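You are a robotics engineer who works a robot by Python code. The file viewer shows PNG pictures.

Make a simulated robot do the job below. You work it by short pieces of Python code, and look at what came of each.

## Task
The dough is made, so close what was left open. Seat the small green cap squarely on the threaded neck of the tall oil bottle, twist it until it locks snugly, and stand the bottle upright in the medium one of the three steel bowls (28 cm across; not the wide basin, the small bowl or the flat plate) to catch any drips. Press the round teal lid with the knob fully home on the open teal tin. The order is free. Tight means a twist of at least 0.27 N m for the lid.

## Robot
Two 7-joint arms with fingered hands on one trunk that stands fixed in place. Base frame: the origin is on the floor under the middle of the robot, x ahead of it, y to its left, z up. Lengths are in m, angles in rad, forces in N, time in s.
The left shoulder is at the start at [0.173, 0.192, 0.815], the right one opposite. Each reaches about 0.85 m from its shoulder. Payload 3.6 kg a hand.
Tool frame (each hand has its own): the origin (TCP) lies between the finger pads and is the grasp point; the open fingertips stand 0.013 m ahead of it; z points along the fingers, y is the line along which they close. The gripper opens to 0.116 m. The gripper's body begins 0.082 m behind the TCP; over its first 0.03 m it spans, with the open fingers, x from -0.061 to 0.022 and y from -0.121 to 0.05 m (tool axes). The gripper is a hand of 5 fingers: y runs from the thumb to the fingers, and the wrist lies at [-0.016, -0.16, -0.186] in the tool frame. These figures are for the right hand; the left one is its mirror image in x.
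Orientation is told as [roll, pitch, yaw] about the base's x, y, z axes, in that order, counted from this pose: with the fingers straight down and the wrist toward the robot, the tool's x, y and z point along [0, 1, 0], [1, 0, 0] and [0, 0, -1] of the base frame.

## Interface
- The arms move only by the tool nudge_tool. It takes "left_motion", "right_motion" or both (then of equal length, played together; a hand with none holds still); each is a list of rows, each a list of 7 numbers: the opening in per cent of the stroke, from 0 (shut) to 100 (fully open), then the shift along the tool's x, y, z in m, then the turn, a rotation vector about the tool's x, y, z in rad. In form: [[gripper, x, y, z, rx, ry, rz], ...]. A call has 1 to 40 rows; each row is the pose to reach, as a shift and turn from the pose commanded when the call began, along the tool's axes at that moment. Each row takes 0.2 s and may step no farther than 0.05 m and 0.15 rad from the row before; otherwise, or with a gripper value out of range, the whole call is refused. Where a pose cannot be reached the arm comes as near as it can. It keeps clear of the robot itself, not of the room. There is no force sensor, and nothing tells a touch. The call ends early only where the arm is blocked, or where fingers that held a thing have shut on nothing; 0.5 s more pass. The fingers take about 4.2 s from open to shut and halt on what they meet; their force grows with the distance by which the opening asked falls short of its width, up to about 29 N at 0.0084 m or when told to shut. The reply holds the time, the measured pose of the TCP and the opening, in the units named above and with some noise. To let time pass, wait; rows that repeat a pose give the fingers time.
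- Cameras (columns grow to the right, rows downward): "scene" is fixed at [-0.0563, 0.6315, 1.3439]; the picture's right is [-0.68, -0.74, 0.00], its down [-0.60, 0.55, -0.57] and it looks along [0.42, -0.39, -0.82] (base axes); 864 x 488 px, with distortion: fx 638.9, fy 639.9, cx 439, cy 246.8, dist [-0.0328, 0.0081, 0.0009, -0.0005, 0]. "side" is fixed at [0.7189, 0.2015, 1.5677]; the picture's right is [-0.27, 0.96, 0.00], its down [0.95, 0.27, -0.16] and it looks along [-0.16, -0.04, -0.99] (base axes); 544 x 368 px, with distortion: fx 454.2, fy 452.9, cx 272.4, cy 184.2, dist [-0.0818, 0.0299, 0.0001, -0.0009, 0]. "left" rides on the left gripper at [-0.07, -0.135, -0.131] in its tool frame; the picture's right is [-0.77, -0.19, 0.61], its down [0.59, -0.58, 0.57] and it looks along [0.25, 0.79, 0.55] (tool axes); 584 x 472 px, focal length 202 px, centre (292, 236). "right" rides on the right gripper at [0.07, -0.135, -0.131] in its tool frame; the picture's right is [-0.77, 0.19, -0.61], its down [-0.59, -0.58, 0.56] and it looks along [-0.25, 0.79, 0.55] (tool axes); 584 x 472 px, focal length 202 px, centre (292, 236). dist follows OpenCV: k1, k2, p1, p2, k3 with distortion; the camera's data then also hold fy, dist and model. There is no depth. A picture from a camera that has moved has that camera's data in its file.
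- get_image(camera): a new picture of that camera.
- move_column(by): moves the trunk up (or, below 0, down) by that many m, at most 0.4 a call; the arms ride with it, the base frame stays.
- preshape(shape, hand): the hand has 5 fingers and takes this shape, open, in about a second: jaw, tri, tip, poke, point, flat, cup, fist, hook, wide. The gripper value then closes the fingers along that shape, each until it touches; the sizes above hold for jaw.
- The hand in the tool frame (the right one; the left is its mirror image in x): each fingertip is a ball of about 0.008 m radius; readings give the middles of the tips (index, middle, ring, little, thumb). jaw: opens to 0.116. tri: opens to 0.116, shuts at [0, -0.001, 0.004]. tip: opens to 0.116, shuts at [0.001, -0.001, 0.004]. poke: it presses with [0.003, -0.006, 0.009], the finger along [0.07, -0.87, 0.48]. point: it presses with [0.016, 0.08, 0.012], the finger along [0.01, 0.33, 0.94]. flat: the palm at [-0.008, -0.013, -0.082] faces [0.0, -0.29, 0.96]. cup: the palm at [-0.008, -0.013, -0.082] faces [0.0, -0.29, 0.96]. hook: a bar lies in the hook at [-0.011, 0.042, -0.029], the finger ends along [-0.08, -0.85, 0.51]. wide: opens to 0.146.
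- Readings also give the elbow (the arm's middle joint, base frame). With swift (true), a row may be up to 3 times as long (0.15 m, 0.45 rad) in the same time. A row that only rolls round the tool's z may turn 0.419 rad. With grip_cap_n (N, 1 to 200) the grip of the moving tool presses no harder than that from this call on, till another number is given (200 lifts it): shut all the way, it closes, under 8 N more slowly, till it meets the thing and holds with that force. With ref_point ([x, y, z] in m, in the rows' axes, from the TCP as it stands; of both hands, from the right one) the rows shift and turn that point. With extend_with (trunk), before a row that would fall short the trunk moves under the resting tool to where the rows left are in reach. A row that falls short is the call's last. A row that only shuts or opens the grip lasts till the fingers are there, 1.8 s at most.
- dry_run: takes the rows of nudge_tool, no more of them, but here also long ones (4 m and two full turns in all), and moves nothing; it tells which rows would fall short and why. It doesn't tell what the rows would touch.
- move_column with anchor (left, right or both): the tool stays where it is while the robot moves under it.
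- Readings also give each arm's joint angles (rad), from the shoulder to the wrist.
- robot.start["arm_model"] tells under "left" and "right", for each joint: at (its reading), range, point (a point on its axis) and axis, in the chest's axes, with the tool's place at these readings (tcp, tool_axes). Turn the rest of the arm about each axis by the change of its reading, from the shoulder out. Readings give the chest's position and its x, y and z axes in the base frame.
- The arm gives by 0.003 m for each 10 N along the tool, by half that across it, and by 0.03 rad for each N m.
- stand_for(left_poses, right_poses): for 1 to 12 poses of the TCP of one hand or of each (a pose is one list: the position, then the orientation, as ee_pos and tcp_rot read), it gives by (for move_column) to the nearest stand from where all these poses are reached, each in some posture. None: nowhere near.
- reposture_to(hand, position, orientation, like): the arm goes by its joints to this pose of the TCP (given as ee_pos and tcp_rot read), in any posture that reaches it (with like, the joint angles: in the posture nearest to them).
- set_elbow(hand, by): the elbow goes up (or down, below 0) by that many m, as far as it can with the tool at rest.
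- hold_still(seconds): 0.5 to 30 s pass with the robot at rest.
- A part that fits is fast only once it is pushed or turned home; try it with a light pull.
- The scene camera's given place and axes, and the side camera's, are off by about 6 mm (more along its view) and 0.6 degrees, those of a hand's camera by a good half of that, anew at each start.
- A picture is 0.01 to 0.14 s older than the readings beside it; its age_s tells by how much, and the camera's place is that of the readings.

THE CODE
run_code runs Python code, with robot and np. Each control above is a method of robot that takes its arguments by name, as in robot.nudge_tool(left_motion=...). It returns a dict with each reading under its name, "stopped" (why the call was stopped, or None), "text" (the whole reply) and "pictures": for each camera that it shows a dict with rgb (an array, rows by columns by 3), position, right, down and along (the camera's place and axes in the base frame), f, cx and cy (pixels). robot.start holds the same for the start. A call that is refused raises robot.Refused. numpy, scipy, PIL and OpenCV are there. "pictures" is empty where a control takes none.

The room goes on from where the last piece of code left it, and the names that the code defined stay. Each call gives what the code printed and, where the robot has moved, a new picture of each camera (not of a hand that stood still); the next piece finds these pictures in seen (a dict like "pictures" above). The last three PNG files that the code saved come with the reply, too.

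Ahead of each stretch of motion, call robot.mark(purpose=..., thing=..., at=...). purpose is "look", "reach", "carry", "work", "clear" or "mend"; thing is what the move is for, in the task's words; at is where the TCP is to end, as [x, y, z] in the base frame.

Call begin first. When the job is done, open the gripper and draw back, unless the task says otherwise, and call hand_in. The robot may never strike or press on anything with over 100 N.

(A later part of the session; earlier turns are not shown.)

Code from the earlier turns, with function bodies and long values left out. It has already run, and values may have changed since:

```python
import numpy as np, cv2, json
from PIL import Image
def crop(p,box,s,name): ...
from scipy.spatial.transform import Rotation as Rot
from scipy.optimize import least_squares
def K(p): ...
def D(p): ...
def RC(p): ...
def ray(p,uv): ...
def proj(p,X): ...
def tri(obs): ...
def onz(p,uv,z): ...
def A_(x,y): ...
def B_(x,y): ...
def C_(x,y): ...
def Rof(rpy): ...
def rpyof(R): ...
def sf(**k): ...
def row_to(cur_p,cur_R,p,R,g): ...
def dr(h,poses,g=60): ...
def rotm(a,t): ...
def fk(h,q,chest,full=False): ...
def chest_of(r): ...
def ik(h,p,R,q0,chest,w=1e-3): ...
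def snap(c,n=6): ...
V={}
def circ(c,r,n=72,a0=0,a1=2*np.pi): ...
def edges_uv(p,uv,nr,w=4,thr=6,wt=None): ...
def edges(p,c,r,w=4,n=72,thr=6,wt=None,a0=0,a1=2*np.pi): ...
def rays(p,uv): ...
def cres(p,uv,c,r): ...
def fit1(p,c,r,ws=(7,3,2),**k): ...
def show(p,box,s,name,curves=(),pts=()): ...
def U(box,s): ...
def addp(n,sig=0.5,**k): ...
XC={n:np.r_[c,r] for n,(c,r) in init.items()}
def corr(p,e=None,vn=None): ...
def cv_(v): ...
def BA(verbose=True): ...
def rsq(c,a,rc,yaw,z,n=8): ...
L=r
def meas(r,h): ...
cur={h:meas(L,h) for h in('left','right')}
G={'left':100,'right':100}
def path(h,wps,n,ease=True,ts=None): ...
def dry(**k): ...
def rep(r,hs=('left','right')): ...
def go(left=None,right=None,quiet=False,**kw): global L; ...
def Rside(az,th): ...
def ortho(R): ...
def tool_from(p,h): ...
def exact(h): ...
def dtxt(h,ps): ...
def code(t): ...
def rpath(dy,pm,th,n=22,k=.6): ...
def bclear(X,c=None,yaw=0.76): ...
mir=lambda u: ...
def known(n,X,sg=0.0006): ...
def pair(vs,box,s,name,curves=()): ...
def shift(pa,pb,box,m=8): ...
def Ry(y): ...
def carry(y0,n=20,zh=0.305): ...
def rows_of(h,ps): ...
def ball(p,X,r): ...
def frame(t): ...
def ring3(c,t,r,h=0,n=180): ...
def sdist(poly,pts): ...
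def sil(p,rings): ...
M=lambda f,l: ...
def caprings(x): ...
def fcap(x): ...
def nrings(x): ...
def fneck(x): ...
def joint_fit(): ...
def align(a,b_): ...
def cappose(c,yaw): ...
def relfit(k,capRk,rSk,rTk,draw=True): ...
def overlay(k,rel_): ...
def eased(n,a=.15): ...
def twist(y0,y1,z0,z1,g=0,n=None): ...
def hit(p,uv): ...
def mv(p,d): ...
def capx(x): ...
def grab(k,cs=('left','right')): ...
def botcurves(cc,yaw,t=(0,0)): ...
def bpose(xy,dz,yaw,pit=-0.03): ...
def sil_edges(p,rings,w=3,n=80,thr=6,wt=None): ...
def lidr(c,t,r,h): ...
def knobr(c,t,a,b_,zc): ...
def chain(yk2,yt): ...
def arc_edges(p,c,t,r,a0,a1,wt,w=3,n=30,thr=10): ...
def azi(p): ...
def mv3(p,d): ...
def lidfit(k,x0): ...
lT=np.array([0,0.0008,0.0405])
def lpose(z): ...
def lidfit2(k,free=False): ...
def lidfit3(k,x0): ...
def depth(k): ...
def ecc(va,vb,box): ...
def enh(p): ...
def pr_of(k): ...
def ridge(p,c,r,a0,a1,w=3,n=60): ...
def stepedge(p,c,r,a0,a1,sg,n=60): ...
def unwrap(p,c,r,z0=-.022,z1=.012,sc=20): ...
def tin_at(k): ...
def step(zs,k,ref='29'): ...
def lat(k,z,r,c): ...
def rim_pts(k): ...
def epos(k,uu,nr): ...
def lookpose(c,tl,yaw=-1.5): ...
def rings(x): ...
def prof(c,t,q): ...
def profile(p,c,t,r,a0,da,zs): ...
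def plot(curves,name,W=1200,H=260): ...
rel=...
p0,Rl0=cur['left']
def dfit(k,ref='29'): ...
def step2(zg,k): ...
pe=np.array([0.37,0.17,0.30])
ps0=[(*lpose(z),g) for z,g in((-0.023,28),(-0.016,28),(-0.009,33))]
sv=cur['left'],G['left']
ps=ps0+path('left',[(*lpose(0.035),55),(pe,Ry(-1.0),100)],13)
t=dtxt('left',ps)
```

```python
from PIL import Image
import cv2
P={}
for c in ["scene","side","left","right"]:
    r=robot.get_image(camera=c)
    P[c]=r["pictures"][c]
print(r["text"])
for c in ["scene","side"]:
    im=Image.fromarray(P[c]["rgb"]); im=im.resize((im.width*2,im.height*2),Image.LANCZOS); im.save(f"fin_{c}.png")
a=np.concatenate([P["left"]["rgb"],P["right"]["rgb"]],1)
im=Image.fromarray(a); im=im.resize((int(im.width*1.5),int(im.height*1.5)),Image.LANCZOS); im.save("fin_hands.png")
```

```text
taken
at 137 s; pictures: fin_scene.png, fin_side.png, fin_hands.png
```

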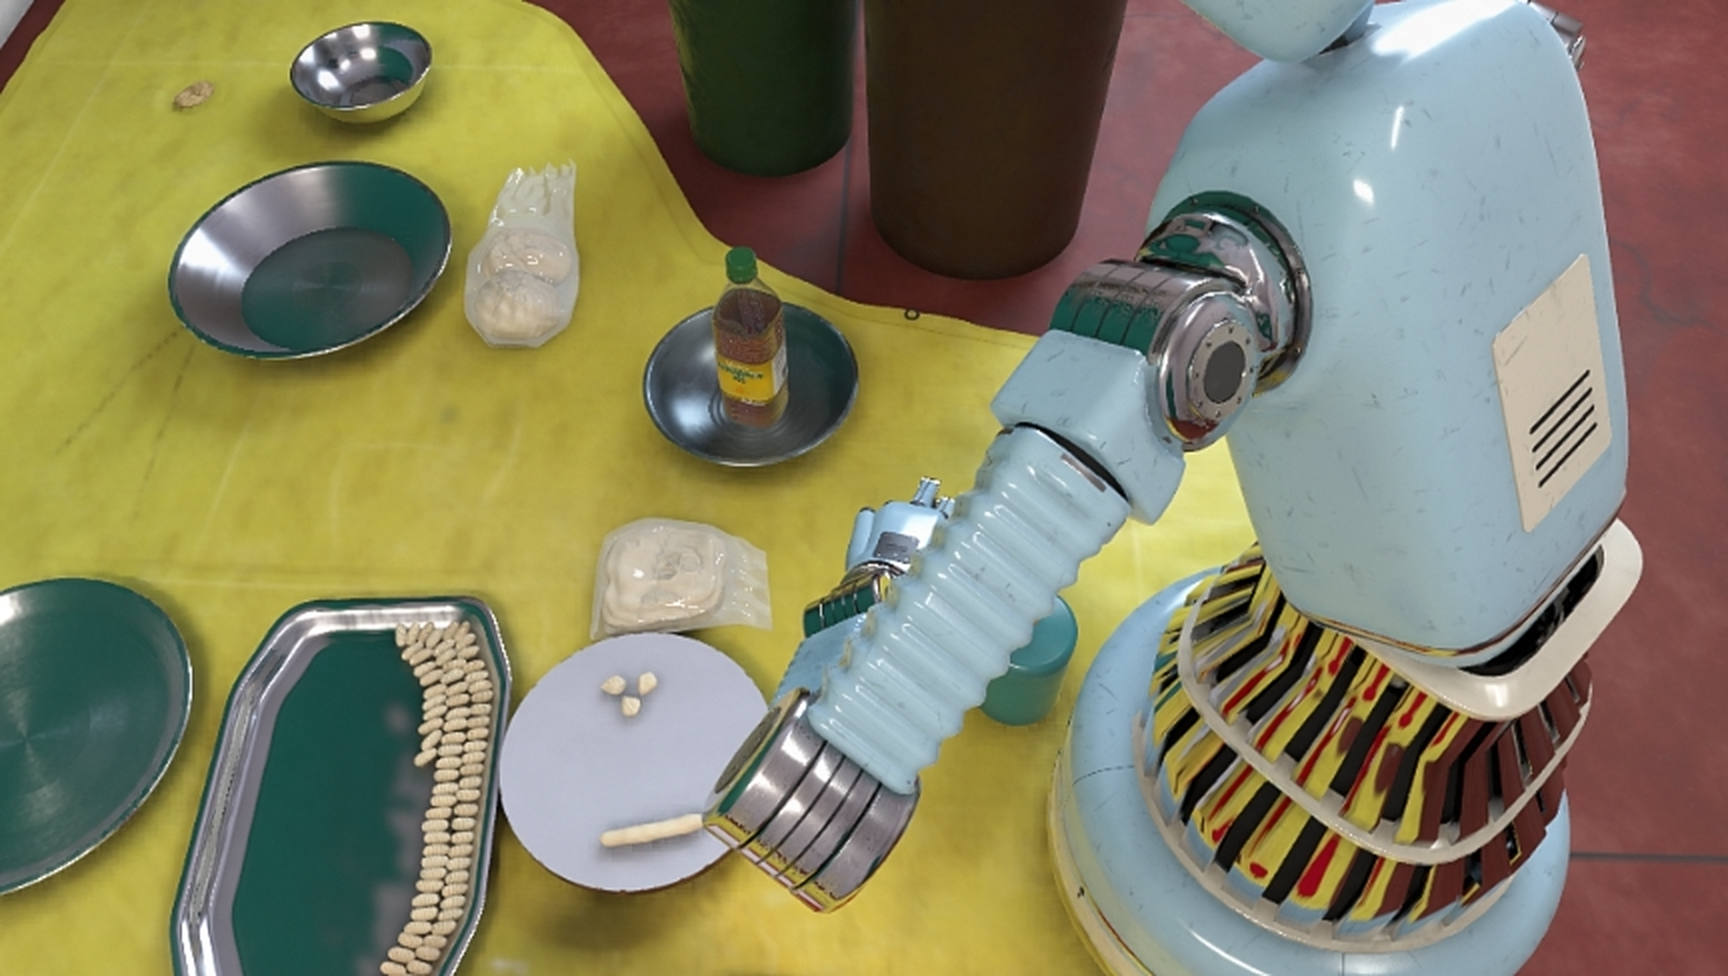

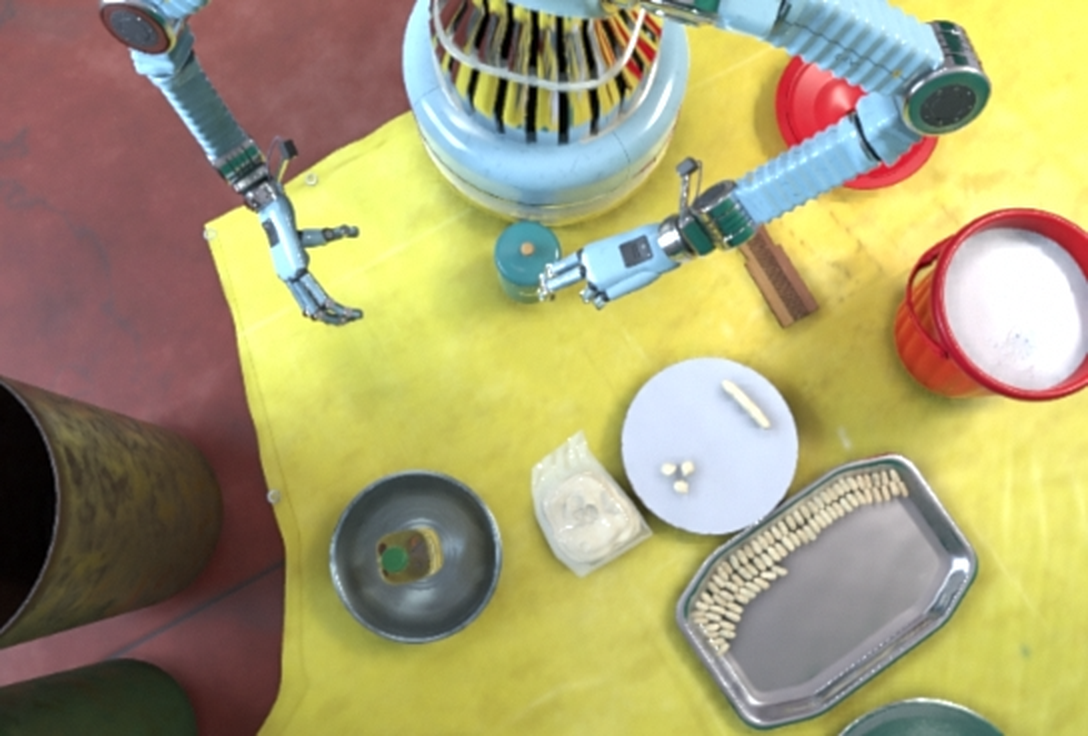

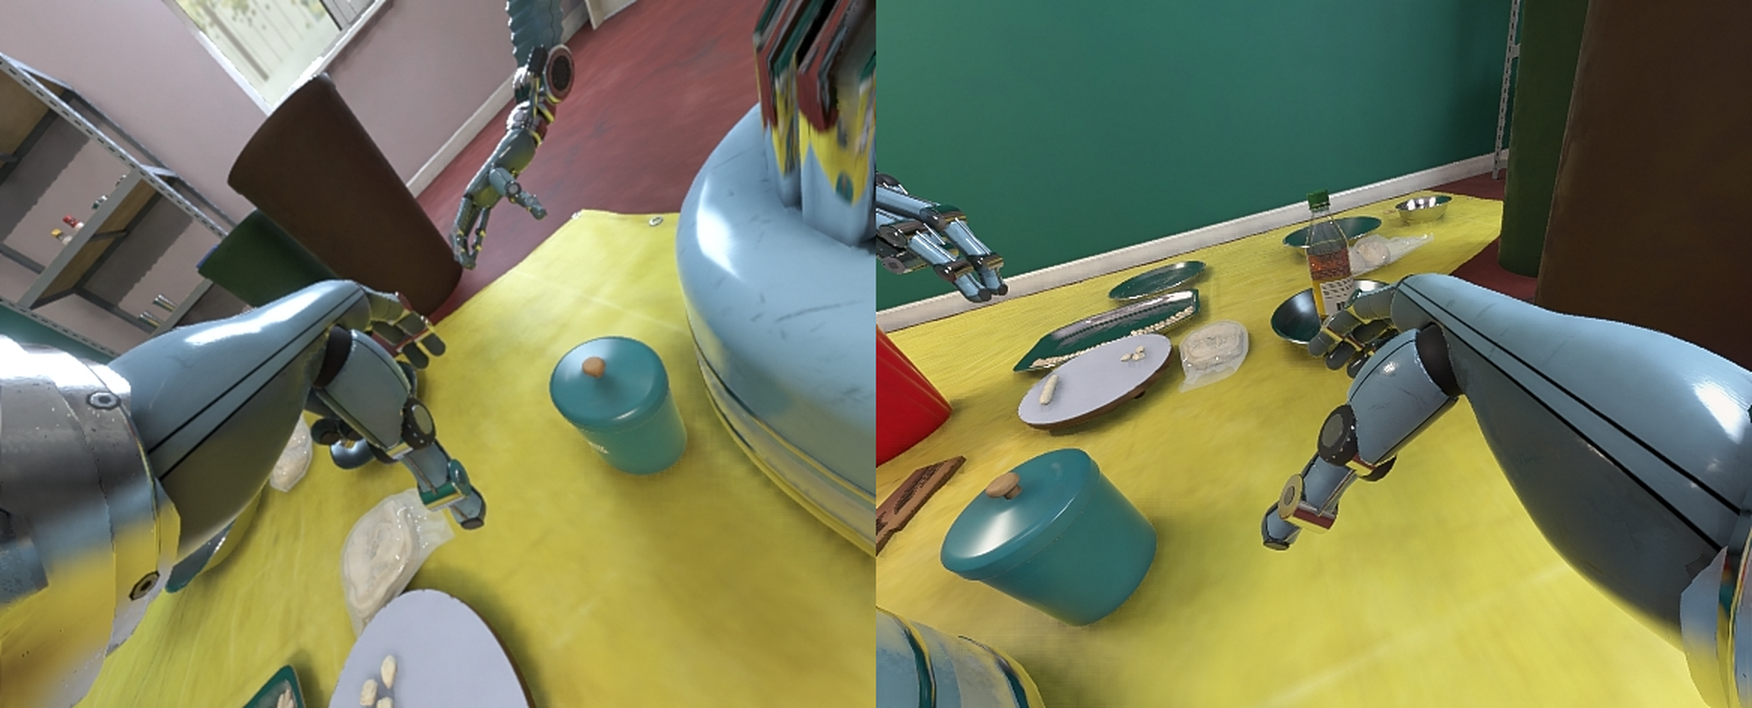

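Request:
hand_in()

```text
Handed in.
```

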